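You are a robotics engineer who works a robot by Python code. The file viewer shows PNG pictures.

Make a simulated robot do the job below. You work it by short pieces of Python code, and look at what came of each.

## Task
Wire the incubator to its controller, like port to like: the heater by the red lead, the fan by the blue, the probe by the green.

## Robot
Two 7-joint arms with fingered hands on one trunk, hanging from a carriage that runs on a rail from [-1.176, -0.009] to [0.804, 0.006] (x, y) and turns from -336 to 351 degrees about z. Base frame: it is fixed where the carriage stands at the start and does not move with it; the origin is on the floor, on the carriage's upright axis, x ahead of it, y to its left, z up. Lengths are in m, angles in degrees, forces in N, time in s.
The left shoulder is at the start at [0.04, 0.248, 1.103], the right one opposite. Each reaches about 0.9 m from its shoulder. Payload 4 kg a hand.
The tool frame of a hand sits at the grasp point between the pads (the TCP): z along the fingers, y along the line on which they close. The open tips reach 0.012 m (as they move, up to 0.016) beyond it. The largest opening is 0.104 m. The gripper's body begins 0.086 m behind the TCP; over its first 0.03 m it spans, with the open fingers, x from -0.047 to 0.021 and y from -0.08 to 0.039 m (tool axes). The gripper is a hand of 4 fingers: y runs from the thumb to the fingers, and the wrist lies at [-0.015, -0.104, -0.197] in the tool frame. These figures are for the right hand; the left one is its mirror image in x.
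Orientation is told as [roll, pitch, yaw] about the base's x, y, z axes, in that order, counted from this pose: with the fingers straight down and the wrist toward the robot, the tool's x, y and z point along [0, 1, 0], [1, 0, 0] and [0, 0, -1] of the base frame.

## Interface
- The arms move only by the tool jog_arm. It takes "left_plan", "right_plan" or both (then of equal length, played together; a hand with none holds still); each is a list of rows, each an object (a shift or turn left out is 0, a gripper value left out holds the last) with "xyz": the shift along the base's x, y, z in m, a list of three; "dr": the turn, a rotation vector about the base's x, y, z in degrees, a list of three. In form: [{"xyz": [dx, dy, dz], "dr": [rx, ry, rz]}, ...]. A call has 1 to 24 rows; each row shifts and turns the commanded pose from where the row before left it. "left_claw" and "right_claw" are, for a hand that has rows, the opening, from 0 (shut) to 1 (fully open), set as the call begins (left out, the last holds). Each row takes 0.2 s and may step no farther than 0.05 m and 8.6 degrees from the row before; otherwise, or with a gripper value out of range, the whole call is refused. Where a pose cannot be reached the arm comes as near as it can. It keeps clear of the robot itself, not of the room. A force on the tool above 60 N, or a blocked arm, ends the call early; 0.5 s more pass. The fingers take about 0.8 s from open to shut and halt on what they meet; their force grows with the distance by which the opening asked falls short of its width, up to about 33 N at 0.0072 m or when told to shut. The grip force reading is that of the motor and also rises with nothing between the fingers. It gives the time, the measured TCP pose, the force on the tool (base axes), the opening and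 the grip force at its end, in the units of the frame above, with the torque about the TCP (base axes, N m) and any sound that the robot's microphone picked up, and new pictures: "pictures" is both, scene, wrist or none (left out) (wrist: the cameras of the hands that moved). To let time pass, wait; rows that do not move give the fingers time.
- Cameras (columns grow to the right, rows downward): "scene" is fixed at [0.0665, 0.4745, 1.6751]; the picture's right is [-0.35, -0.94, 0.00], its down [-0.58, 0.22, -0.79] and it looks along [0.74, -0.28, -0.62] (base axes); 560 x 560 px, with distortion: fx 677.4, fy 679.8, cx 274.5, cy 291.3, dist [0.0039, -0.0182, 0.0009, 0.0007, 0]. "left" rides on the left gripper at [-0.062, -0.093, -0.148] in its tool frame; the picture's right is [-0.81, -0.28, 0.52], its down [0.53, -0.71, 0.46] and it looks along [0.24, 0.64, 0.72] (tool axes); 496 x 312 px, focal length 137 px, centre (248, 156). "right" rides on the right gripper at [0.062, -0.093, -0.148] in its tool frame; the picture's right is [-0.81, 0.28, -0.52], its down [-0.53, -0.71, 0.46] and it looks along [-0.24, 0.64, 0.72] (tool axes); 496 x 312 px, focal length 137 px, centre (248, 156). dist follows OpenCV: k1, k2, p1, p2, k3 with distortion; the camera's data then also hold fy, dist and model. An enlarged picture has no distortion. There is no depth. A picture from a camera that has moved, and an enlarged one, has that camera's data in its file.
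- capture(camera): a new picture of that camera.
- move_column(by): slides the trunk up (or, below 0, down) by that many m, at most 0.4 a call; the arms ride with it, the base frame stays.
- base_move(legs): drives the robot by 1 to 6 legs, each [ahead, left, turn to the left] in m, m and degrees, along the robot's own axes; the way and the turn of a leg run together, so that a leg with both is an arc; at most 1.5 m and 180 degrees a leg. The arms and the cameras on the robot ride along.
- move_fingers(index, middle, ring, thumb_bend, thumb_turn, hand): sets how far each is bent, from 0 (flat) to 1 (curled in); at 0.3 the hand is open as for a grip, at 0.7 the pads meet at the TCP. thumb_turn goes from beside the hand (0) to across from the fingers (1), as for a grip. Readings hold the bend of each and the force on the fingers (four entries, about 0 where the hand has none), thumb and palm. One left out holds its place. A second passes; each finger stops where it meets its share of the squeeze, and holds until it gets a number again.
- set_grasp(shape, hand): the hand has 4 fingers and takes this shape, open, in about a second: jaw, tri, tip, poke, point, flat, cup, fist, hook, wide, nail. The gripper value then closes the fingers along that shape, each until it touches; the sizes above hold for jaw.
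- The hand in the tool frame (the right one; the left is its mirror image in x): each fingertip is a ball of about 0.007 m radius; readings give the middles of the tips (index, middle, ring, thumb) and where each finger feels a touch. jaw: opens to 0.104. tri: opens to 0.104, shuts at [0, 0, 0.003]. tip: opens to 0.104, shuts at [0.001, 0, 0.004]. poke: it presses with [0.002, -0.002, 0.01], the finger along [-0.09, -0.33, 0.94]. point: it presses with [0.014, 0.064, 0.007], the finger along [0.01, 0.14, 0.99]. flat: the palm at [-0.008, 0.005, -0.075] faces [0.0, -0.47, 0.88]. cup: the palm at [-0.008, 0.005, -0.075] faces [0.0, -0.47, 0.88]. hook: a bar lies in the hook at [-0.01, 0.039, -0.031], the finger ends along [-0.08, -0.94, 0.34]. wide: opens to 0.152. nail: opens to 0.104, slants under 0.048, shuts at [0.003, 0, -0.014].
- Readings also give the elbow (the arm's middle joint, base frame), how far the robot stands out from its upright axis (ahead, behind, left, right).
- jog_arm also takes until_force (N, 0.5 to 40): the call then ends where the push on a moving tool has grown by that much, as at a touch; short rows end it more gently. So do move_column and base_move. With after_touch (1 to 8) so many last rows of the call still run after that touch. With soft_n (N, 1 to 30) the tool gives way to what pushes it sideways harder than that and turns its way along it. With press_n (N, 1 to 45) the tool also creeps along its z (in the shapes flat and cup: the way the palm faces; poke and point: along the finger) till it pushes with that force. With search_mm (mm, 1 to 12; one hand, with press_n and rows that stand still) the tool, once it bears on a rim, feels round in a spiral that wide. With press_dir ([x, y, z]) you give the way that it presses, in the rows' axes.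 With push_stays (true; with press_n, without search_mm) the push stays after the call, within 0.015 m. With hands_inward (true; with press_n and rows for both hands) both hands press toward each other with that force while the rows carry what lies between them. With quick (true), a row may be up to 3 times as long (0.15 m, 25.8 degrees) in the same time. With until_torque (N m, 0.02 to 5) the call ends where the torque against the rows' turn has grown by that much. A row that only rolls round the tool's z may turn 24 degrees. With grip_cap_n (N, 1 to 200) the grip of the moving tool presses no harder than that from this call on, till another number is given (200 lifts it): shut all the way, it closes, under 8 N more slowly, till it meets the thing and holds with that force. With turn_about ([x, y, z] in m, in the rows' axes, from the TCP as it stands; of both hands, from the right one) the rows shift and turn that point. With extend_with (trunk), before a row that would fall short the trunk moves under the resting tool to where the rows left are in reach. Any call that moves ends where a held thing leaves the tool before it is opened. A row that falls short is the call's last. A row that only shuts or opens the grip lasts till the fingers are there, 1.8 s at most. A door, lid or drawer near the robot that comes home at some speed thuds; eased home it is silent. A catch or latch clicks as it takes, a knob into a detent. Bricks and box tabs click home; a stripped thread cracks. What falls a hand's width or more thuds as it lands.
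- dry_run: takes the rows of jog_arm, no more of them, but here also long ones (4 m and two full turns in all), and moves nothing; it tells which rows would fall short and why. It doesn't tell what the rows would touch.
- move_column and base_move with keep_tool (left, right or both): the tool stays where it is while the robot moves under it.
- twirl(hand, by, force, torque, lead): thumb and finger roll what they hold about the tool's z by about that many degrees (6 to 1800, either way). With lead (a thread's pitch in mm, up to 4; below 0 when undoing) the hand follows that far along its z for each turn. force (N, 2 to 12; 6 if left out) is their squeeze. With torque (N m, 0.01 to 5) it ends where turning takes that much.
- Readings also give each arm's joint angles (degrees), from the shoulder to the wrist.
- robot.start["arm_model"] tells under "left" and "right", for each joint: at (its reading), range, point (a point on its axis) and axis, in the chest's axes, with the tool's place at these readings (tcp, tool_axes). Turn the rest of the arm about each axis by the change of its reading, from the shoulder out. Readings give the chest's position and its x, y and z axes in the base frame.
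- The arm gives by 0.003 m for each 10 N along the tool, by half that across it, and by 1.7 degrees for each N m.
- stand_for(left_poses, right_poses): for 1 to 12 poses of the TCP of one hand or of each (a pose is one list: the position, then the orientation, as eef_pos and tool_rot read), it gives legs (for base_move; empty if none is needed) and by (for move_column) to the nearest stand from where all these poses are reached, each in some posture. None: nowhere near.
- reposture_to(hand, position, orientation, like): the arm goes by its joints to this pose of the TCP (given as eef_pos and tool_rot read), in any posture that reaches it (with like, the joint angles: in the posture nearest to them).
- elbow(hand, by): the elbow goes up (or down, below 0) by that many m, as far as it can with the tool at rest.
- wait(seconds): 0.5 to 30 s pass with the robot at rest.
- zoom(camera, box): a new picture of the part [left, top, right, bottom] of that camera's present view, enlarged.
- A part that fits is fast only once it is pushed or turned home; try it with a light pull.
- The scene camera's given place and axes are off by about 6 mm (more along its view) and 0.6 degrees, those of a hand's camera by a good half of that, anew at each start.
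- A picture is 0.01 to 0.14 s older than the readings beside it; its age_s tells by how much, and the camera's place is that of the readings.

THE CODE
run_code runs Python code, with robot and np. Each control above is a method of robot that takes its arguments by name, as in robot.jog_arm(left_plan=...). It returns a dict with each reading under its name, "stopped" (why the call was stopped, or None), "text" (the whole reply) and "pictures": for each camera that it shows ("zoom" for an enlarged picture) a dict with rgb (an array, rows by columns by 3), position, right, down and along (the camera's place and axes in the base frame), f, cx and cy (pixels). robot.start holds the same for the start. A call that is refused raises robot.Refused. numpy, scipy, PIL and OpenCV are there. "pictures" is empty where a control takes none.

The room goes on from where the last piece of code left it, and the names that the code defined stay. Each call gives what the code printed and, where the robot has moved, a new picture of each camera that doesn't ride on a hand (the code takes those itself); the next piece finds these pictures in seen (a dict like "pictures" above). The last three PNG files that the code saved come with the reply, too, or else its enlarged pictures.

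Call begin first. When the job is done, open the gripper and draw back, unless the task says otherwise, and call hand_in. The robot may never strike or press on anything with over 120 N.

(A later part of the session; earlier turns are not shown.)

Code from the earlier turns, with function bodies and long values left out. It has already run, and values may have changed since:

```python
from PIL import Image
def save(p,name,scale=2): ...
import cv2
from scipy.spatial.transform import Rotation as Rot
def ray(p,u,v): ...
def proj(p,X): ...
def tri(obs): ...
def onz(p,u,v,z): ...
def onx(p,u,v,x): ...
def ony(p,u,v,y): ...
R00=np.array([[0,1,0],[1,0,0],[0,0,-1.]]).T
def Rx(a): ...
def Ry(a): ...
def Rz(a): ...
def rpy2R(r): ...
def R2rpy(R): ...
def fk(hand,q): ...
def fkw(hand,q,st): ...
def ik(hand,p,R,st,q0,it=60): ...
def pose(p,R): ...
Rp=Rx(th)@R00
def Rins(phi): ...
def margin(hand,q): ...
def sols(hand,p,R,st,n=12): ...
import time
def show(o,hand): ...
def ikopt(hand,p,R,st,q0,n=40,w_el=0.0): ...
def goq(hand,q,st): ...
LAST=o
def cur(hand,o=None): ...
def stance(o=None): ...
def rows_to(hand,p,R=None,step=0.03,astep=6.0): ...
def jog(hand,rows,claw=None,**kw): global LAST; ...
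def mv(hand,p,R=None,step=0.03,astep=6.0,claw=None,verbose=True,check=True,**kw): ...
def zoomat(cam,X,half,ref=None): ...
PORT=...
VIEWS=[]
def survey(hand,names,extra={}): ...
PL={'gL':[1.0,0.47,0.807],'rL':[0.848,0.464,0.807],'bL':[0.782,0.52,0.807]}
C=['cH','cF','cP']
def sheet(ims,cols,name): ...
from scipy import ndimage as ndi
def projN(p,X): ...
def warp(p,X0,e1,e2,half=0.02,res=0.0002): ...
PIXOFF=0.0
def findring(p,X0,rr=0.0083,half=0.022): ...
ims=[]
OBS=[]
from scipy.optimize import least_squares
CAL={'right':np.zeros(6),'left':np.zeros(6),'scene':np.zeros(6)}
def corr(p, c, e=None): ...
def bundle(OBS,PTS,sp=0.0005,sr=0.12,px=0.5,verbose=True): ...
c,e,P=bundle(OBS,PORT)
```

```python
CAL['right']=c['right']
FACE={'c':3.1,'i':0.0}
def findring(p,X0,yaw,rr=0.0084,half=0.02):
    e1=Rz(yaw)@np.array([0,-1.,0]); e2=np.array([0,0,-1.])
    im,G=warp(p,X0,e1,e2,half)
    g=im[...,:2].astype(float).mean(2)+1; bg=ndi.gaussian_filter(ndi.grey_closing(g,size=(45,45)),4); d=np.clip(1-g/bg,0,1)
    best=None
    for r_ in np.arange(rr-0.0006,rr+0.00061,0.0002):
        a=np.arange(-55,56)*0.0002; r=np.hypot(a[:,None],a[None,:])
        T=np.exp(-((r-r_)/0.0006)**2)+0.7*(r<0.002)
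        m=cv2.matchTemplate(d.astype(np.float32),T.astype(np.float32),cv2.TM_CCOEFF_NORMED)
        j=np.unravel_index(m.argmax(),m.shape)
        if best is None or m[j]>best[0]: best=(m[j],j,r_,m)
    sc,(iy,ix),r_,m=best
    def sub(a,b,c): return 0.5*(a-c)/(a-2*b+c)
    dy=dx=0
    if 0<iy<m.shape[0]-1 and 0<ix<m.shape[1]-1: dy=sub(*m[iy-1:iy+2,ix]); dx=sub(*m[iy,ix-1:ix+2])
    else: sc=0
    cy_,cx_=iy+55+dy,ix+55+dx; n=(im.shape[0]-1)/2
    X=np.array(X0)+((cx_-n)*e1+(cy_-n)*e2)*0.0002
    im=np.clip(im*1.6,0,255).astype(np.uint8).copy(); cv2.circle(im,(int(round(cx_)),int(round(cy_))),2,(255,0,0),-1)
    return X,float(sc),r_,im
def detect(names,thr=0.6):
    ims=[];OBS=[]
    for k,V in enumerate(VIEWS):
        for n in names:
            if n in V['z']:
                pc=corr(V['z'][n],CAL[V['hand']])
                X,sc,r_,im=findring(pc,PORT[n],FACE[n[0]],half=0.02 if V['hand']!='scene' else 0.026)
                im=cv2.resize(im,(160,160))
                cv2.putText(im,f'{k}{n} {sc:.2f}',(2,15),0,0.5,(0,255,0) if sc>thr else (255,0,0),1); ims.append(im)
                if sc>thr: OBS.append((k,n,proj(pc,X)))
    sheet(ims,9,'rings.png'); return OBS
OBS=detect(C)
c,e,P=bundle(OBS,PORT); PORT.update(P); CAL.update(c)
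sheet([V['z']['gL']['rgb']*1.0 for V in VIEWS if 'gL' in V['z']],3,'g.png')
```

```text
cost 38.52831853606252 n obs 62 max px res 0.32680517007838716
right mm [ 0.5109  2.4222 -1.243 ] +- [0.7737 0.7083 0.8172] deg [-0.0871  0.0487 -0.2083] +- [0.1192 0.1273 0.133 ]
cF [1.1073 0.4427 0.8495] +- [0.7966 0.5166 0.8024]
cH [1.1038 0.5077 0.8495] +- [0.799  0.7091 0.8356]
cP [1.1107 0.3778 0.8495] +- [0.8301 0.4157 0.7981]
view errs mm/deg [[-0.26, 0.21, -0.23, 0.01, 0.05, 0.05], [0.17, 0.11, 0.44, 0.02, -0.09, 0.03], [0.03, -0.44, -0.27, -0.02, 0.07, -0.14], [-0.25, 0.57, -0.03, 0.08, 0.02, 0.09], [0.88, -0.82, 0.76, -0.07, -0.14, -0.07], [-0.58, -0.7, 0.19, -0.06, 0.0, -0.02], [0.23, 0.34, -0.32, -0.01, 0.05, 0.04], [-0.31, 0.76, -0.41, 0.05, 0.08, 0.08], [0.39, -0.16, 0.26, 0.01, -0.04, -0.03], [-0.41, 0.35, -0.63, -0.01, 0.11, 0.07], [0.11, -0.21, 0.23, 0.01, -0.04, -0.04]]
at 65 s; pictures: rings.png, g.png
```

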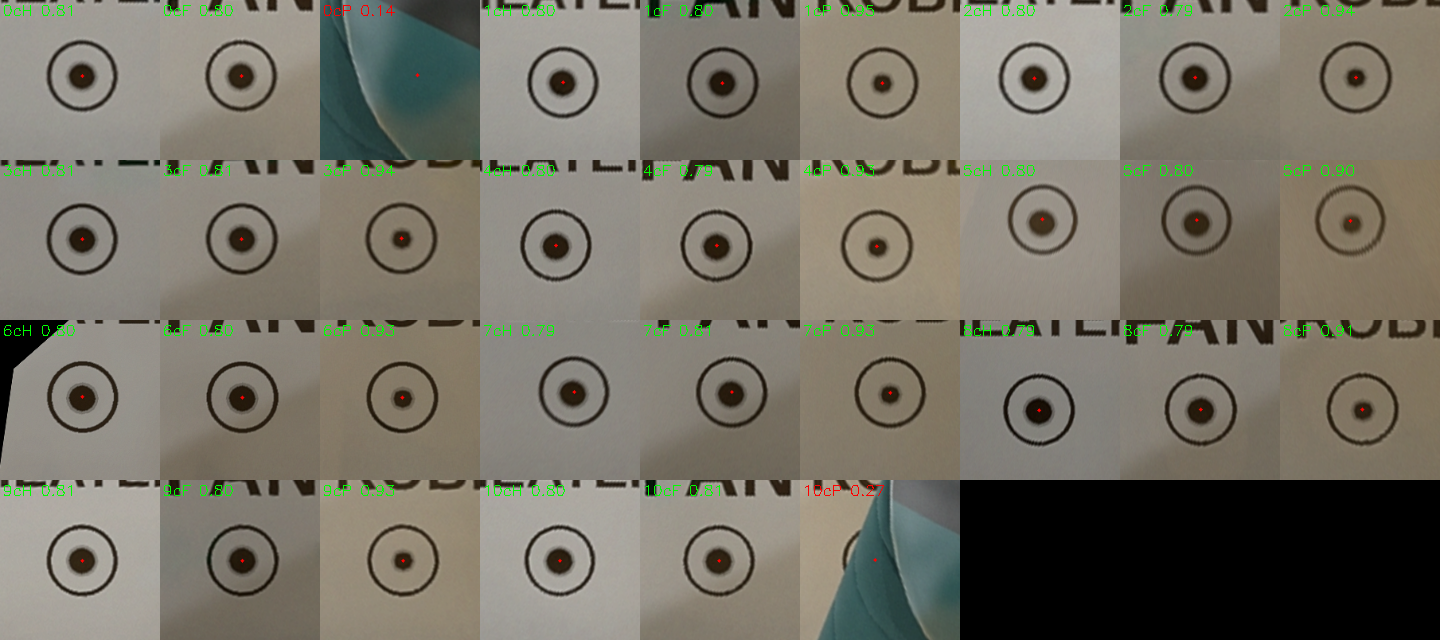

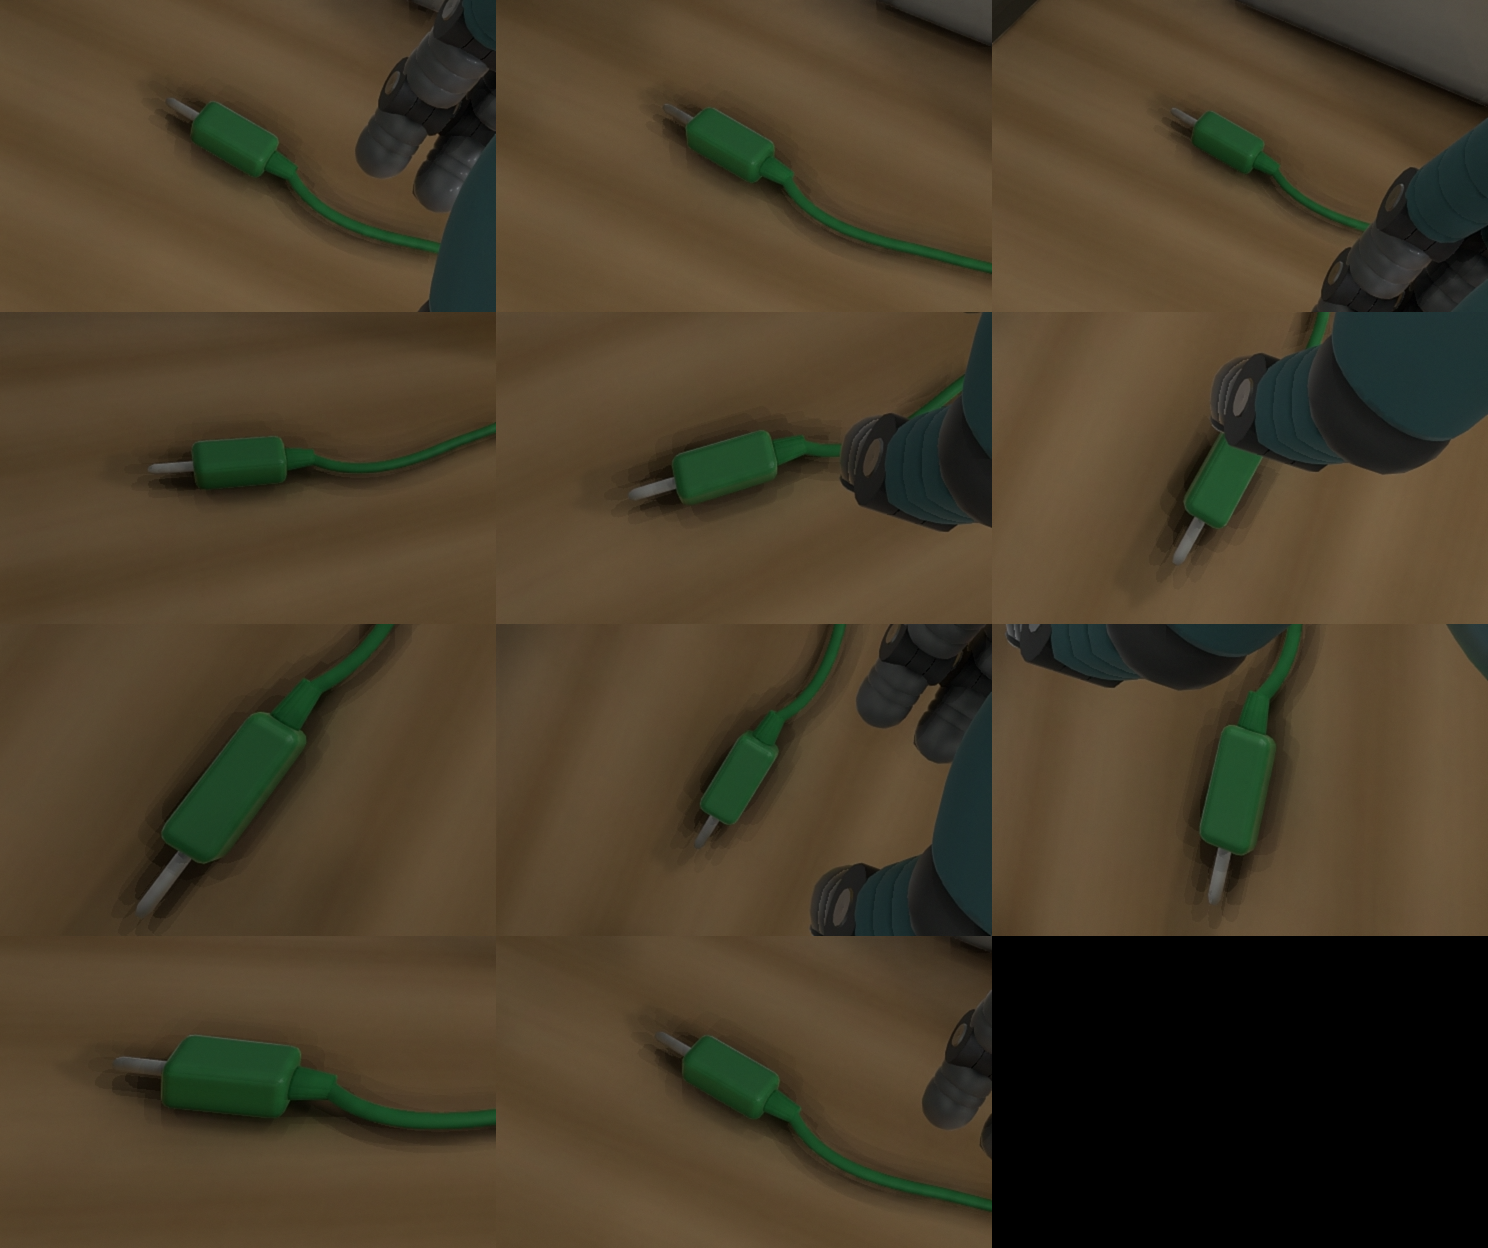

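```python
def cmask(rgb,col):
    a=ndi.gaussian_filter(np.asarray(rgb).astype(float),(0.7,0.7,0)); r,g,b=a[...,0],a[...,1],a[...,2]; s=r+g+b+12
    if col=='g': return (g-np.maximum(r,b))/s-0.085
    if col=='b': return (b-np.maximum(r,g))/s-0.05
    if col=='r': return (r-1.9*g)/s-0.03
def contour(p,col,step=3):
    m=cv2.resize(cmask(p['rgb'],col),None,fx=3,fy=3,interpolation=cv2.INTER_LINEAR)>0
    cs,_=cv2.findContours(m.astype(np.uint8),cv2.RETR_EXTERNAL,cv2.CHAIN_APPROX_NONE)
    cs=[c for c in cs if cv2.contourArea(c)>9*150]
    if not cs: return np.zeros((0,2))
    return (np.vstack([c[:,0,:] for c in cs])[::3*step]+0.5)/3
def rays(p,uv):
    d=np.array(p['along'])+((uv[:,0]-p['cx'])/p['f'])[:,None]*np.array(p['right'])+((uv[:,1]-p['cy'])/p['f'])[:,None]*np.array(p['down'])
    return np.array(p['position']),d/np.linalg.norm(d,axis=1)[:,None]
def boxdist(o,d,c,Rb,dims,rad=0.002):
    # least signed distance of each ray from a rounded box; also the nearest point in the box's axes
    ol=Rb.T@(o-c); dl=d@Rb; t0=-(dl@ol); lo=t0-0.03; hi=t0+0.03; h=np.array(dims)/2-rad
    def f(t):
        q=np.abs(ol+dl*t[:,None])-h; return np.linalg.norm(np.maximum(q,0),axis=1)+np.minimum(q.max(1),0)-rad
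    for i in range(30):
        a=lo+(hi-lo)*0.382; b=lo+(hi-lo)*0.618; k=f(a)<f(b); hi=np.where(k,b,hi); lo=np.where(k,lo,a)
    t=(lo+hi)/2; return f(t),ol+dl*t[:,None]
def fitplug(pics,col,c0,yaw0,dims0,freedims=False,freez=True,shift=True):
    RS=[rays(p,contour(p,col)) for p in pics]; x=np.r_[c0,np.radians(yaw0),dims0,np.zeros(3*len(pics))]
    for gate in (0.006,0.003,0.0012,0.0008):
        sel=[]
        for i,(o,d) in enumerate(RS):
            r,_=boxdist(o+x[7+3*i:10+3*i],d,x[:3],Rz(np.degrees(x[3])),x[4:7]); sel.append(np.abs(r)<gate)
        def res(y):
            out=[boxdist(o+y[7+3*i:10+3*i],d[s],y[:3],Rz(np.degrees(y[3])),y[4:7])[0]/0.0004 for i,((o,d),s) in enumerate(zip(RS,sel))]
            out.append(y[7:]/(0.0005 if shift else 1e-5)); out.append((y[4:7]-dims0)/(0.01 if freedims else 1e-5)); out.append([(y[2]-c0[2])/(0.01 if freez else 1e-5)])
            return np.concatenate(out)
        x=least_squares(res,x,loss='soft_l1',x_scale=0.001,max_nfev=25).x
    return x,[int(s.sum()) for s in sel]
def cp(V,n): return corr(V['z'][n],CAL[V['hand']])
tip={0:(168,100),3:(149,156),4:(134,184),6:(140,290),7:(201,222),8:(222,279),9:(115,127)}
rel={0:(292,172),3:(313,145),4:(309,134),6:(313,61),7:(284,90),8:(266,69),9:(335,150)}
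T=tri([(cp(VIEWS[k],'gL'),*uv) for k,uv in tip.items()]); E=tri([(cp(VIEWS[k],'gL'),*uv) for k,uv in rel.items()]); print(T,E)
ax=T[0]-E[0]; print(np.linalg.norm(ax),np.degrees(np.arctan2(ax[1],ax[0])))
t0=time.time()
x,n=fitplug([cp(VIEWS[k],'gL') for k in (0,3,6,7,8,9,10)],'g',(T[0]+E[0])/2-0.002*ax/np.linalg.norm(ax),np.degrees(np.arctan2(ax[1],ax[0])),np.array([0.03,0.014,0.012]),True)
print(x[:3],np.degrees(x[3]),x[4:7],n,time.time()-t0); gfit=x
print('tip in plug axes',Rz(np.degrees(x[3])).T@(T[0]-x[:3]),'relief',Rz(np.degrees(x[3])).T@(E[0]-x[:3]))
```

```text
(array([1.0035, 0.502 , 0.8082]), [0.0004, 0.0006, 0.002, 0.0002, 0.0014, 0.0008, 0.0004]) (array([0.9958, 0.4496, 0.8082]), [0.0009, 0.0004, 0.0026, 0.0001, 0.0016, 0.0003, 0.001])
0.05296588527374669 81.63950539750893
[0.9992 0.4723 0.8082] 81.75460851241462 [0.0324 0.0133 0.0126] [62, 75, 106, 65, 93, 104, 68] 15.866974592208862
tip in plug axes [ 0.0301  0.     -0.    ] relief [-0.0229  0.0001 -0.    ]
at 65 s; pictures: none, as the robot has not moved
```

```python
TH=8.0
def pickpose(hand,c,yaw,back=0.003,th=None):
    th=TH if th is None else th
    a=Rz(yaw)@np.array([1.,0,0])
    R=Rz(yaw-90)@Rx(th)@R00 if hand=='right' else Rz(yaw+90)@Rx(-th)@R00
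    return np.array(c)-back*a,R
pp,Rk=pickpose('right',gfit[:3],np.degrees(gfit[3]))
o=mv('right',[pp[0],pp[1],0.86],Rk,claw=0.32)
o=mv('right',[pp[0],pp[1],0.826],Rk,step=0.01); o=jog('right',[{}]*2); show(o,'right'); print(o['right_fingertips'])
def overlay(p,c,Rb,dims,pin=0.014,extra=(),scale=2,gain=1.6):
    im=np.clip(np.asarray(p['rgb'])*gain,0,255).astype(np.uint8); im=cv2.resize(im,None,fx=scale,fy=scale,interpolation=cv2.INTER_CUBIC)
    P_=lambda X: tuple(int(round(v*scale*16-8)) for v in proj(p,X))
    if c is not None:
        h=np.array(dims)/2; import itertools
        cs=list(itertools.product((-1,1),repeat=3))
        for a in cs:
            for b in cs:
                if a<b and sum(x!=y for x,y in zip(a,b))==1: cv2.line(im,P_(c+Rb@(h*a)),P_(c+Rb@(h*b)),(255,255,0),1,cv2.LINE_AA,4)
        cv2.line(im,P_(c+Rb@[h[0],0,0]),P_(c+Rb@[h[0]+pin,0,0]),(255,0,255),1,cv2.LINE_AA,4)
    for X in extra: cv2.circle(im,P_(X),3*16,(0,255,255),1,cv2.LINE_AA,4)
    return im
def tips(hand,o=None):
    o=o or LAST; p,R=cur(hand,o); return [p+R@np.array(t) for t in o[hand+'_fingertips']]
z=corr(zoomat('right',cur('right')[0],26),CAL['right'])
Image.fromarray(overlay(z,gfit[:3],Rz(np.degrees(gfit[3])),gfit[4:7],extra=[tips('right')[i] for i in (0,1,3)])).save('a.png')
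```

```text
t 65.8 stop: None | pos [0.9985, 0.4682, 0.8595] rot [8.1, -0.3, -8.0] F [0.4, -0.2, -0.4] w 0.0326 g 0.0
   q [84.1, 40.7, -125.3, 89.0, -124.7, 78.3, -25.5] elbow [1.0397, 0.2126, 1.2762] chest [0.5508, 0.0047, 1.321] out [0.589, 0.168, 0.326, 0.524]
t 67.0 stop: None | pos [0.9989, 0.4694, 0.8257] rot [8.2, -0.3, -8.0] F [-0.4, -0.7, 0.4] w 0.0326 g 0.1
   q [79.9, 38.0, -125.4, 83.8, -125.7, 75.4, -24.6] elbow [1.0301, 0.2247, 1.2567] chest [0.5507, 0.0051, 1.321] out [0.59, 0.167, 0.326, 0.511]
t 67.5 stop: None | pos [0.999, 0.4694, 0.8259] rot [8.2, -0.3, -8.0] F [1.4, -0.3, 0.1] w 0.0326 g 0.0
   q [80.0, 38.0, -125.4, 83.9, -125.7, 75.4, -24.6] elbow [1.0301, 0.2247, 1.2567] chest [0.5507, 0.0051, 1.321] out [0.59, 0.167, 0.326, 0.511]
[[0.009, 0.0236, 0.0045], [-0.0091, 0.0241, 0.0042], [-0.0248, -0.0066, -0.0554], [0.0004, -0.0255, 0.0029]]
at 68 s; pictures: scene, a.png
```

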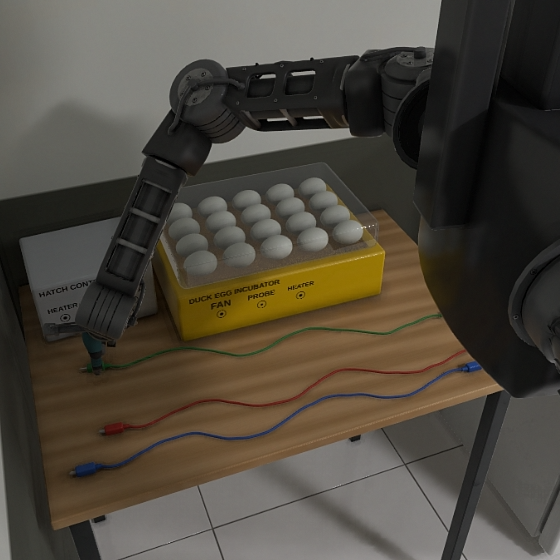

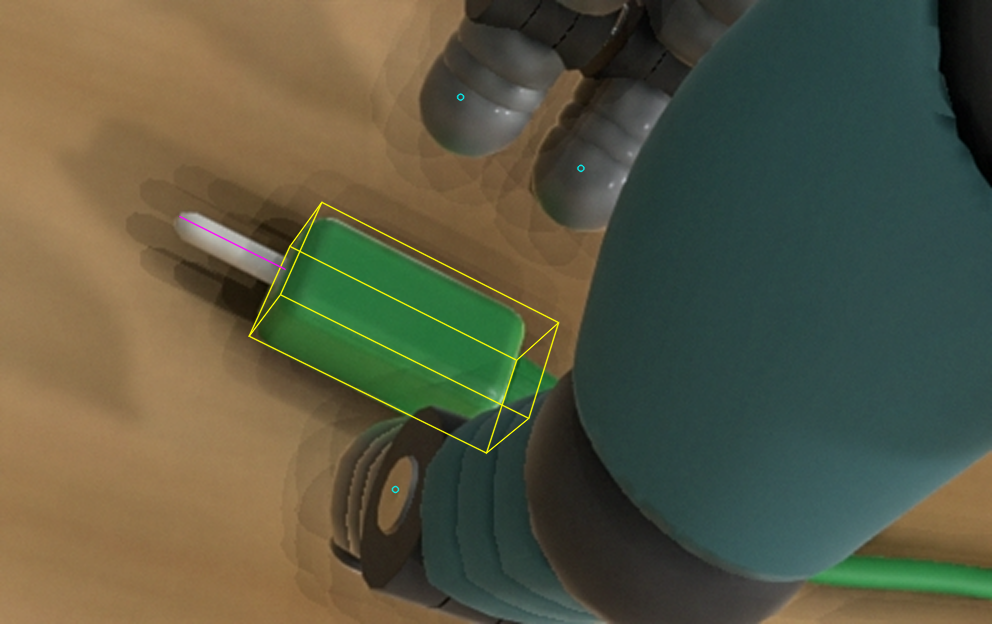

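```python
o=jog('right',[{"xyz":[0,0,-0.002]}]*4+[{"xyz":[0,0,-0.001]}]*8,until_force=2.5); show(o,'right'); print(o['right_finger forces'],[t for t in tips('right')])
print(o['text'])
```

```text
t 70.4 stop: stopped in row 12 (right hand): the force on the tool changed by as much as was asked; the commanded pose now lies on the row's line, as far along as the tool got | pos [0.998, 0.4696, 0.8143] rot [8.2, -0.3, -8.0] F [0.4, -1.7, 0.3] w 0.0326 g 0.0
   q [78.4, 36.8, -125.4, 81.6, -126.0, 74.4, -24.5] elbow [1.0254, 0.2274, 1.248] chest [0.5508, 0.0051, 1.321] out [0.591, 0.167, 0.326, 0.505]
[0.1, 0.5, 0.1, 0.0, 0.1, 0.0] [array([1.0227, 0.4758, 0.8113]), array([1.0207, 0.4579, 0.809 ]), array([0.9867, 0.4384, 0.8656]), array([0.9729, 0.4739, 0.8114])]
time: 70.4
left_eef_pos: [0.3717, 0.3857, 0.7391]
left_tool_rot: [-0.1, 0.2, 78.8]
left_force: [0.4, 0.3, -0.4]
left_torque: [-0.02, 0.03, 0.03]
left_grip_width: 0.1019
left_grasp_force: 0.1
left_shape: tri
left_bend: [0.31, 0.3, 0.95, 0.3, 0.97]
left_finger forces: [0.0, 0.0, 0.0, 0.0, 0.0, 0.1]
left_fingertips: [[-0.008, 0.059, 0.0033], [0.0087, 0.0586, 0.004], [0.0242, -0.0082, -0.0566], [-0.0002, -0.0598, 0.0016]]
left_joint angles: [-31.8, 4.7, -0.1, 111.7, 2.7, -43.0, 2.3]
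left_elbow: [0.2628, -0.0457, 1.0305]
right_eef_pos: [0.998, 0.4696, 0.8143]
right_tool_rot: [8.2, -0.3, -8.0]
right_force: [0.4, -1.7, 0.3]
right_torque: [-0.01, -0.04, -0.03]
right_grip_width: 0.0326
right_grasp_force: 0.0
right_shape: tri
right_bend: [0.57, 0.57, 0.95, 0.58, 1.0]
right_finger forces: [0.1, 0.5, 0.1, 0.0, 0.1, 0.0]
right_fingertips: [[0.009, 0.0236, 0.0045], [-0.0091, 0.0241, 0.0042], [-0.0248, -0.0066, -0.0554], [0.0004, -0.0255, 0.0029]]
right_touch: [-, [-0.0132, 0.0218, 0.0118], -, -]
right_joint angles: [78.4, 36.8, -125.4, 81.6, -126.0, 74.4, -24.5]
right_elbow: [1.0254, 0.2274, 1.248]
right joints allow a turn about the tool's z of: [230.0, -50.0]
trunk travel left (down, up): [-0.443, 0.32]
robot x, y, heading: [0.5517, -0.0003, 79.0]
stands out: [0.591, 0.167, 0.326, 0.505]
chest position: [0.5508, 0.0051, 1.321]
chest axes: [[0.1904, 0.9817, 0.0], [-0.9817, 0.1904, 0.0], [0.0, 0.0, 1.0]]
stops so far: 1
stopped in row 12 (right hand): the force on the tool changed by as much as was asked; the commanded pose now lies on the row's line, as far along as the tool got
at 70 s; pictures: scene
```

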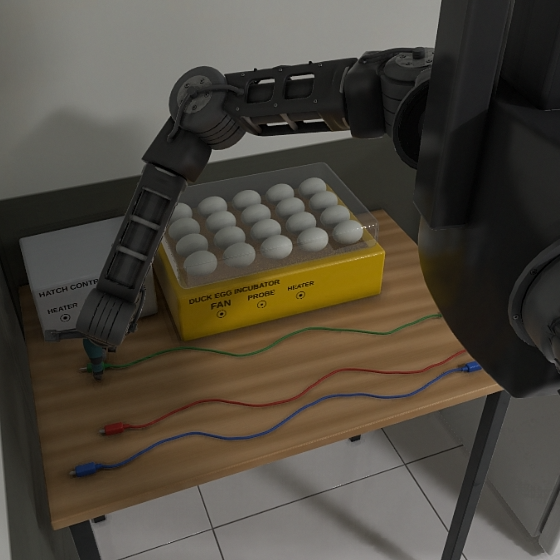

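```python
a=Rz(np.degrees(gfit[3]))@np.array([1.,0,0])
o=jog('right',[{"xyz":[0.0005,-0.0003,0.0002],"dr":[float(v) for v in -2*a]},{}]); show(o,'right')
o=jog('right',[{}]*6,claw=0.0,grip_cap_n=7); show(o,'right'); print(o['right_finger forces'],o['right_fingertips'])
o=jog('right',[{}]*4,claw=0.0,grip_cap_n=200); show(o,'right'); print(o['right_finger forces'],o['right_fingertips'],o.get('right_touch'))
z=corr(zoomat('right',cur('right')[0],26),CAL['right'])
Image.fromarray(overlay(z,gfit[:3],Rz(np.degrees(gfit[3])),gfit[4:7],extra=[tips('right')[i] for i in (0,1,3)])).save('a.png')
pg,Rg=cur('right'); cT=Rg.T@(gfit[:3]-pg); RT=Rg.T@Rz(np.degrees(gfit[3])); print(cT,RT)
o=jog('right',[{"xyz":[0,0,0.005]}]*6+[{}]); show(o,'right'); print(o['right_finger forces'],o['right_fingertips'],o.get('right_touch'))
pg,Rg=cur('right'); z=corr(zoomat('right',pg,26),CAL['right'])
Image.fromarray(overlay(z,pg+Rg@cT,Rg@RT,gfit[4:7],extra=[tips('right')[i] for i in (0,1,3)])).save('b.png')
```

```text
t 71.0 stop: None | pos [0.9981, 0.47, 0.8156] rot [8.5, -1.9, -7.9] F [0.5, 0.0, -0.6] w 0.0325 g 0.0
   q [78.3, 35.9, -125.8, 81.4, -126.5, 75.7, -23.7] elbow [1.0223, 0.2276, 1.2478] chest [0.5505, 0.0051, 1.321] out [0.591, 0.167, 0.326, 0.501]
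t 73.2 stop: None | pos [0.9984, 0.4699, 0.8155] rot [8.5, -1.9, -7.9] F [0.1, -0.2, 0.5] w 0.0085 g 7.0
   q [78.3, 35.9, -125.8, 81.4, -126.6, 75.7, -23.7] elbow [1.0223, 0.2276, 1.2478] chest [0.5507, 0.0051, 1.321] out [0.59, 0.167, 0.326, 0.501]
[3.1, 4.0, 0.0, 0.0, 7.2, 0.0] [[0.0079, 0.0141, 0.0037], [-0.0084, 0.0122, 0.0038], [-0.0252, -0.0055, -0.0627], [0.0008, -0.0118, 0.0033]]
t 74.2 stop: None | pos [0.9984, 0.47, 0.8157] rot [8.5, -1.9, -7.9] F [-0.5, 0.0, 0.4] w 0.0046 g 32.6
   q [78.3, 35.9, -125.8, 81.4, -126.6, 75.7, -23.7] elbow [1.0223, 0.2276, 1.2478] chest [0.5507, 0.0051, 1.321] out [0.59, 0.167, 0.326, 0.501]
[16.4, 18.5, 0.0, 0.0, 35.0, 0.0] [[0.0143, 0.0094, 0.0033], [-0.0082, 0.0125, 0.0043], [-0.0256, -0.0042, -0.0644], [0.0003, -0.0102, 0.0029]] [[0.0131, 0.0059, 0.0023], [-0.0082, 0.0071, 0.0042], None, [0.0012, -0.0077, 0.0031]]
[0.0012 0.0002 0.0077] [[ 0.989   0.0109  0.1477]
 [ 0.006  -0.9994  0.0332]
 [ 0.148  -0.0319 -0.9885]]
t 75.8 stop: None | pos [0.9993, 0.4699, 0.8436] rot [8.5, -1.9, -7.9] F [1.3, 0.2, -0.6] w 0.0032 g 33.0
   q [81.7, 38.5, -125.3, 86.0, -126.0, 78.3, -24.5] elbow [1.0308, 0.2212, 1.2641] chest [0.5507, 0.0051, 1.321] out [0.591, 0.167, 0.326, 0.514]
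[20.8, 13.0, 0.0, 0.0, 33.3, 0.0] [[0.0142, 0.0135, 0.0041], [-0.0101, 0.0052, 0.0027], [-0.0256, -0.0042, -0.0644], [0.0095, -0.0076, 0.0016]] [[0.0145, 0.0108, 0.0042], [-0.0078, 0.0031, 0.0071], None, [0.0082, -0.0043, 0.0032]]
at 76 s; pictures: scene, a.png, b.png
```

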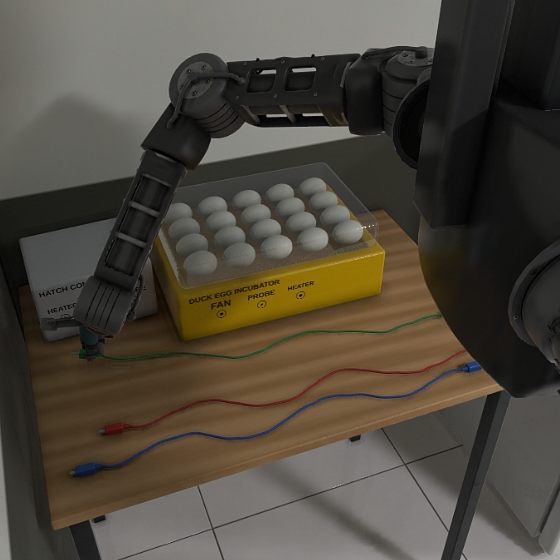

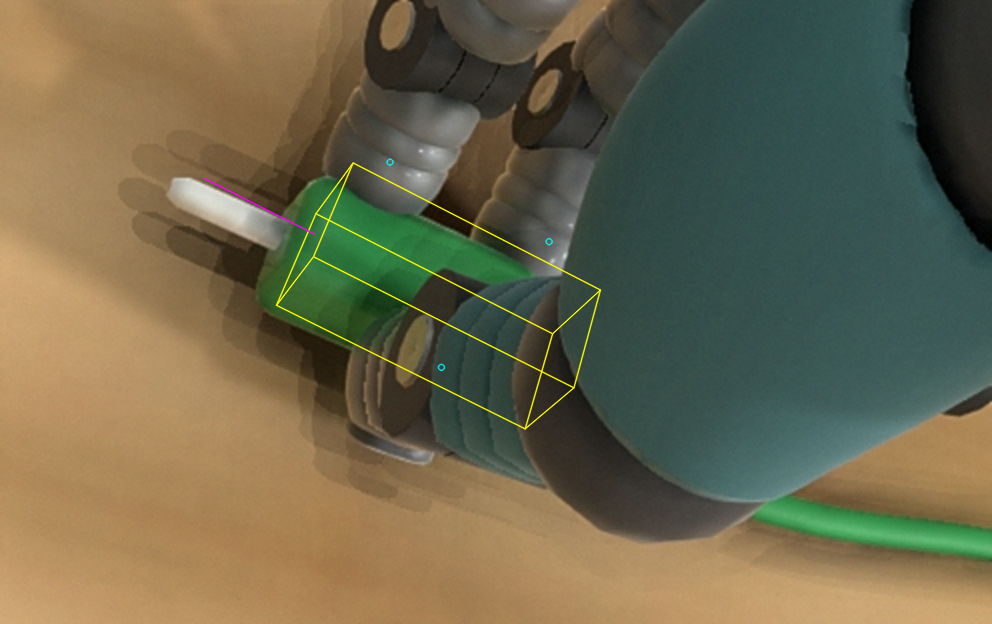

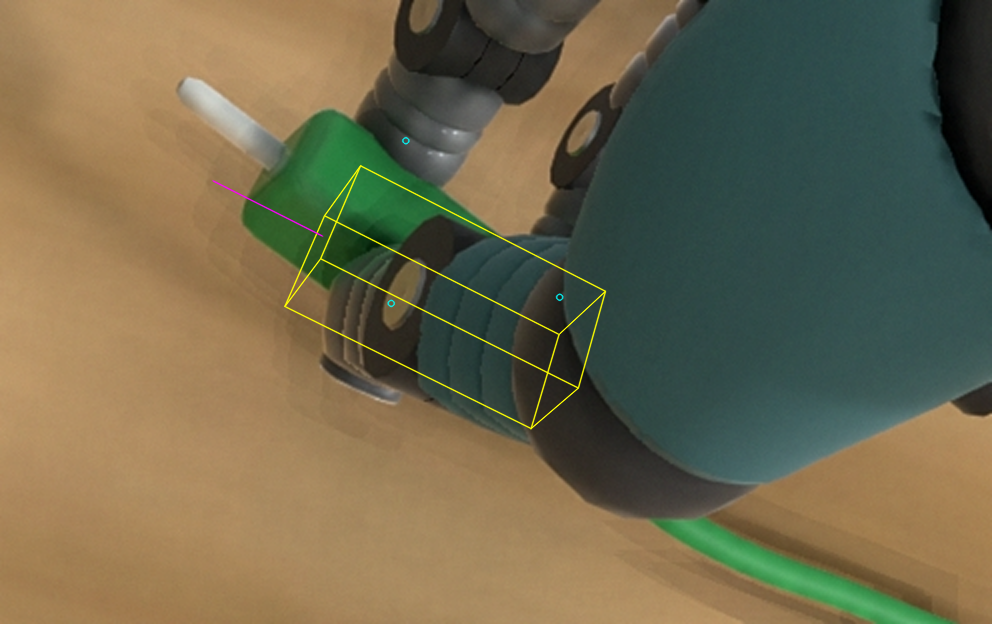

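```python
o=jog('right',[{"xyz":[0,0,-0.005]}]*4+[{"xyz":[0,0,-0.001]}]*9,until_force=2.0); show(o,'right'); print(o['right_finger forces'],o['right_fingertips'],o.get('right_touch'))
o=jog('right',[{}]*4,claw=0.0,grip_cap_n=4); show(o,'right'); print(o['right_finger forces'],o['right_fingertips'],o.get('right_touch'))
o=jog('right',[{}]*4,claw=0.3); show(o,'right')
o=jog('right',[{"xyz":[0,0,0.01]}]*2+[{}]); show(o,'right')
z=corr(zoomat('right',gfit[:3],26),CAL['right'])
Image.fromarray(overlay(z,gfit[:3],Rz(np.degrees(gfit[3])),gfit[4:7],extra=[tips('right')[i] for i in (0,1,3)])).save('a.png')
```

```text
t 79.1 stop: stopped in row 13 (right hand): the force on the tool changed by as much as was asked; the commanded pose now lies on the row's line, as far along as the tool got | pos [1.0008, 0.4694, 0.8175] rot [8.5, -1.9, -7.9] F [-0.2, -0.1, 0.2] w 0.0006 g 33.8
   q [78.5, 36.5, -125.5, 81.9, -126.7, 76.0, -23.9] elbow [1.0239, 0.2262, 1.2485] chest [0.5508, 0.0051, 1.321] out [0.59, 0.167, 0.326, 0.504]
[19.1, 18.5, 0.0, 0.0, 34.1, 0.0] [[0.0164, 0.0123, 0.0037], [-0.0089, 0.0067, 0.0036], [-0.0256, -0.0042, -0.0644], [0.0071, -0.0082, 0.0029]] [[0.0166, 0.0085, 0.0036], [-0.0051, 0.0051, 0.0099], None, [0.009, -0.0041, 0.004]]
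t 80.3 stop: None | pos [0.9998, 0.4712, 0.817] rot [8.5, -1.9, -7.9] F [-0.3, 1.4, 2.6] w 0.0015 g 4.6
   q [78.5, 36.5, -125.5, 82.0, -126.8, 76.1, -23.9] elbow [1.0218, 0.226, 1.2505] chest [0.5508, 0.0054, 1.321] out [0.591, 0.167, 0.326, 0.504]
[4.2, 8.8, 0.0, 0.0, 8.0, 0.0] [[0.0095, 0.0142, 0.0048], [-0.0089, 0.0079, 0.0041], [-0.0252, -0.0036, -0.0664], [0.004, -0.0098, 0.0039]] [[0.0092, 0.0101, 0.0039], [-0.0057, 0.0065, 0.0074], None, [0.005, -0.0039, 0.0051]]
t 82.1 stop: None | pos [0.9999, 0.4701, 0.8186] rot [8.5, -1.9, -7.9] F [0.3, 1.0, 0.1] w 0.0296 g 0.0
   q [78.5, 36.4, -125.5, 81.9, -126.8, 76.0, -23.9] elbow [1.0242, 0.2265, 1.2463] chest [0.5507, 0.0051, 1.321] out [0.59, 0.167, 0.326, 0.504]
t 82.9 stop: None | pos [1.0006, 0.4706, 0.8363] rot [8.5, -1.9, -7.9] F [0.8, 0.1, 0.3] w 0.0296 g 0.1
   q [80.8, 38.1, -125.1, 85.0, -126.3, 77.8, -24.4] elbow [1.0327, 0.2192, 1.2604] chest [0.5508, 0.0052, 1.321] out [0.591, 0.167, 0.326, 0.512]
at 83 s; pictures: scene, a.png
```

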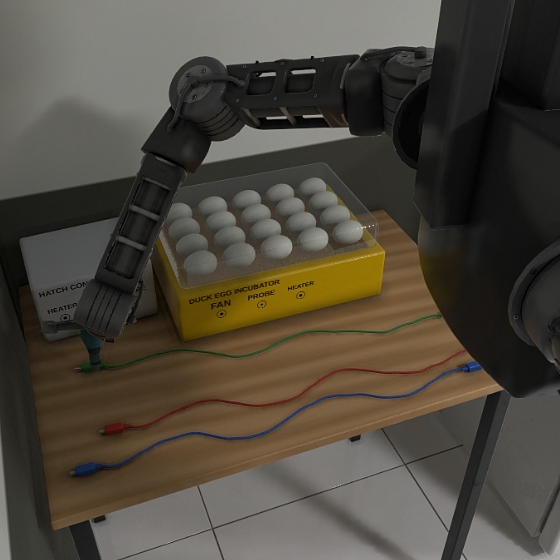

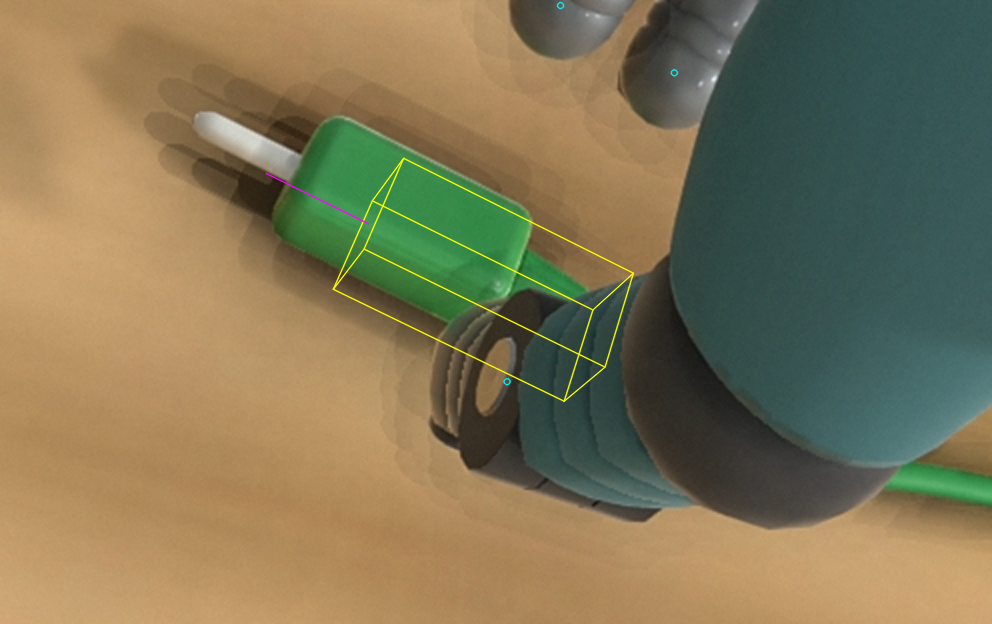

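```python
ZT=0.8017
DIM={'g':np.array([0.0324,0.0131,0.0129])}
PIN={'g':0.014}
def fitflat(pics,col,c0,yaw0,gates=(0.012,0.004,0.0015,0.0008)):
    RS=[rays(p,contour(p,col,4)) for p in pics]; x=np.r_[c0[:2],np.radians(yaw0)]; dims=DIM[col]; zc=ZT+dims[2]/2
    for gate in gates:
        sel=[np.abs(boxdist(o,d,np.r_[x[:2],zc],Rz(np.degrees(x[2])),dims)[0])<gate for o,d in RS]
        res=lambda y: np.concatenate([boxdist(o,d[s],np.r_[y[:2],zc],Rz(np.degrees(y[2])),dims)[0]/0.0003 for (o,d),s in zip(RS,sel)])
        s=least_squares(res,x,loss='cauchy' if gate<0.005 else 'soft_l1',x_scale=[0.001,0.001,0.05],max_nfev=25); x=s.x
    print('fit',x[:2],round(np.degrees(x[2]),1),'n',len(s.fun),'rms mm',round(0.3*np.sqrt(np.mean(s.fun**2)),2))
    return np.r_[x[:2],zc],float(np.degrees(x[2]))
cg,yg=fitflat([z],'g',gfit[:3]+[0.003,0.01,0],82)
Image.fromarray(overlay(z,cg,Rz(yg),DIM['g'])).save('a.png')
def grip_info(hand): 
    o=LAST; print('  ff',o[hand+'_finger forces'],'tips',[o[hand+'_fingertips'][i] for i in (0,1,3)],'touch',o.get(hand+'_touch'))
def pickpose(hand,c,yaw,back=0.002,th=8.0,roll=2.0):
    a=Rz(yaw)@np.array([1.,0,0])
    R=Rz(yaw-90)@Ry(-roll)@Rx(th)@R00 if hand=='right' else Rz(yaw+90)@Ry(-roll)@Rx(-th)@R00
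    return np.array(c)-back*a,R
pp,Rk=pickpose('right',cg,yg)
o=mv('right',[pp[0],pp[1],0.822],Rk,step=0.01,claw=0.26)
o=jog('right',[{"xyz":[0,0,-0.001]}]*10,until_force=2.0); show(o,'right'); grip_info('right')
print('target',pp)
```

```text
fit [1.0029 0.4822] 81.6 n 65 rms mm 0.15
t 83.8 stop: None | pos [1.0018, 0.4807, 0.8232] rot [7.6, -2.1, -8.5] F [0.2, 0.4, 0.1] w 0.0277 g 0.0
   q [78.6, 35.2, -124.6, 79.4, -125.1, 76.6, -26.1] elbow [1.0193, 0.2302, 1.2467] chest [0.5508, 0.0051, 1.321] out [0.604, 0.167, 0.326, 0.498]
t 86.0 stop: None | pos [1.0012, 0.4791, 0.8119] rot [7.6, -2.2, -8.5] F [-0.3, 1.3, 1.0] w 0.0278 g 0.1
   q [77.4, 34.5, -124.7, 78.0, -125.4, 75.8, -25.8] elbow [1.0159, 0.2336, 1.2429] chest [0.5508, 0.0051, 1.321] out [0.603, 0.167, 0.326, 0.494]
  ff [0.0, 0.8, 0.0, 0.1, 0.0, 0.0] tips [[0.0093, 0.0203, 0.0038], [-0.0077, 0.0202, 0.0043], [0.0006, -0.0216, 0.0031]] touch [None, [-0.0123, 0.0188, 0.0114], None, None]
target [1.0026 0.4802 0.8081]
at 86 s; pictures: scene, a.png
```

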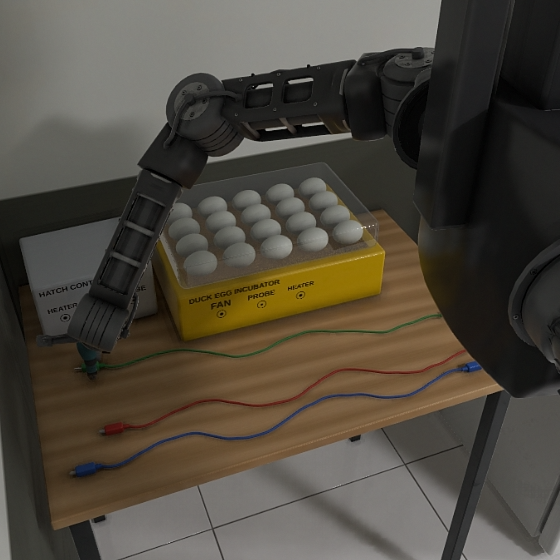

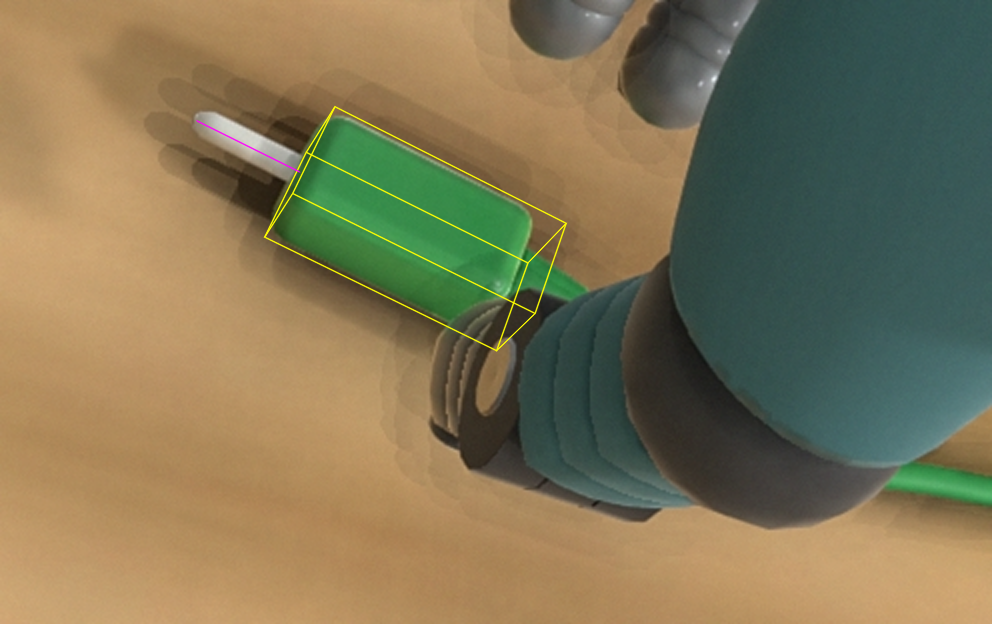

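```python
o=jog('right',[{"xyz":[0.001,0.0005,0.0008]},{}]); show(o,'right')
o=jog('right',[{}]*6,claw=0.0,grip_cap_n=7); show(o,'right'); grip_info('right')
o=jog('right',[{}]*4,claw=0.0,grip_cap_n=12); show(o,'right'); grip_info('right')
BOX={}
def handzoom(hand):
    if hand not in BOX:
        ref=robot.capture(camera=hand)['pictures'][hand]; p,R=cur(hand)
        u,v=proj(ref,p+R@np.array([0.012 if hand=='right' else -0.012,0,0.006])); BOX[hand]=[int(u)-26,int(v)-26,int(u)+26,int(v)+26]
    return corr(robot.zoom(camera=hand,box=BOX[hand])['pictures']['zoom'],CAL[hand])
za=handzoom('right'); cg2,yg2=fitflat([za],'g',cg,yg,gates=(0.002,0.001,0.0006))
Image.fromarray(overlay(za,cg2,Rz(yg2),DIM['g'],extra=[tips('right')[i] for i in (0,1,3)])).save('a.png')
pg,Rg=cur('right'); cT=Rg.T@(cg2-pg); RT=Rg.T@Rz(yg2); print(cT,RT)
o=jog('right',[{"xyz":[0,0,0.005]}]*8+[{}]*3); show(o,'right'); grip_info('right')
pg,Rg=cur('right'); zb=handzoom('right')
Image.fromarray(overlay(zb,pg+Rg@cT,Rg@RT,DIM['g'],extra=[tips('right')[i] for i in (0,1,3)])).save('b.png')
```

```text
t 86.6 stop: None | pos [1.001, 0.4789, 0.8117] rot [7.6, -2.2, -8.5] F [0.6, -0.3, 0.4] w 0.0294 g 0.1
   q [77.4, 34.5, -124.7, 78.0, -125.4, 75.8, -25.8] elbow [1.0159, 0.2336, 1.2429] chest [0.5507, 0.0051, 1.321] out [0.603, 0.167, 0.326, 0.494]
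t 88.6 stop: None | pos [1.0014, 0.4791, 0.8121] rot [7.6, -2.2, -8.5] F [-0.1, 0.3, 0.2] w 0.0116 g 7.2
   q [77.4, 34.6, -124.7, 78.0, -125.4, 75.8, -25.9] elbow [1.0155, 0.2304, 1.2442] chest [0.5507, 0.0051, 1.321] out [0.603, 0.167, 0.326, 0.494]
  ff [3.6, 2.4, 0.0, 0.0, 5.9, 0.0] tips [[0.0072, 0.0101, 0.0045], [-0.0089, 0.0119, 0.0047], [0.0008, -0.0137, 0.0023]] touch [[0.0076, 0.0043, 0.0036], [-0.0094, 0.0063, 0.0029], None, [0.0001, -0.0082, 0.003]]
t 89.5 stop: None | pos [1.0013, 0.4792, 0.8121] rot [7.6, -2.2, -8.5] F [0.0, 0.6, -1.4] w 0.0106 g 12.3
   q [77.4, 34.6, -124.7, 78.0, -125.4, 75.8, -25.9] elbow [1.0155, 0.2304, 1.2442] chest [0.5507, 0.0051, 1.321] out [0.603, 0.167, 0.326, 0.494]
  ff [5.8, 4.5, 0.0, 0.1, 10.2, 0.1] tips [[0.0072, 0.0101, 0.0045], [-0.0091, 0.0108, 0.0031], [0.0008, -0.0137, 0.0023]] touch [[0.0077, 0.0056, 0.0038], [-0.009, 0.0064, 0.0027], None, [0.0, -0.0081, 0.0034]]
fit [1.0011 0.4823] 84.8 n 48 rms mm 0.22
[ 0.0025 -0.0008  0.0043] [[ 0.9899 -0.0523  0.1322]
 [-0.0578 -0.9976  0.0384]
 [ 0.1298 -0.0456 -0.9905]]
t 91.0 stop: stopped in row 6 (right hand): the held thing left the tool; the commanded pose is now the measured one | pos [1.0012, 0.4794, 0.8329] rot [7.6, -2.2, -8.6] F [-0.4, 0.2, 0.0] w 0.0 g 4.7
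   q [79.6, 36.2, -124.3, 81.1, -125.1, 77.6, -26.2] elbow [1.0246, 0.226, 1.2537] chest [0.5507, 0.0051, 1.321] out [0.603, 0.167, 0.326, 0.502]
  ff [0.0, 0.1, 0.0, 0.0, 0.1, 0.0] tips [[0.0089, 0.0031, 0.0037], [-0.0098, 0.0045, 0.004], [-0.0004, -0.0065, 0.0027]] touch None
at 91 s; pictures: scene, a.png, b.png
```

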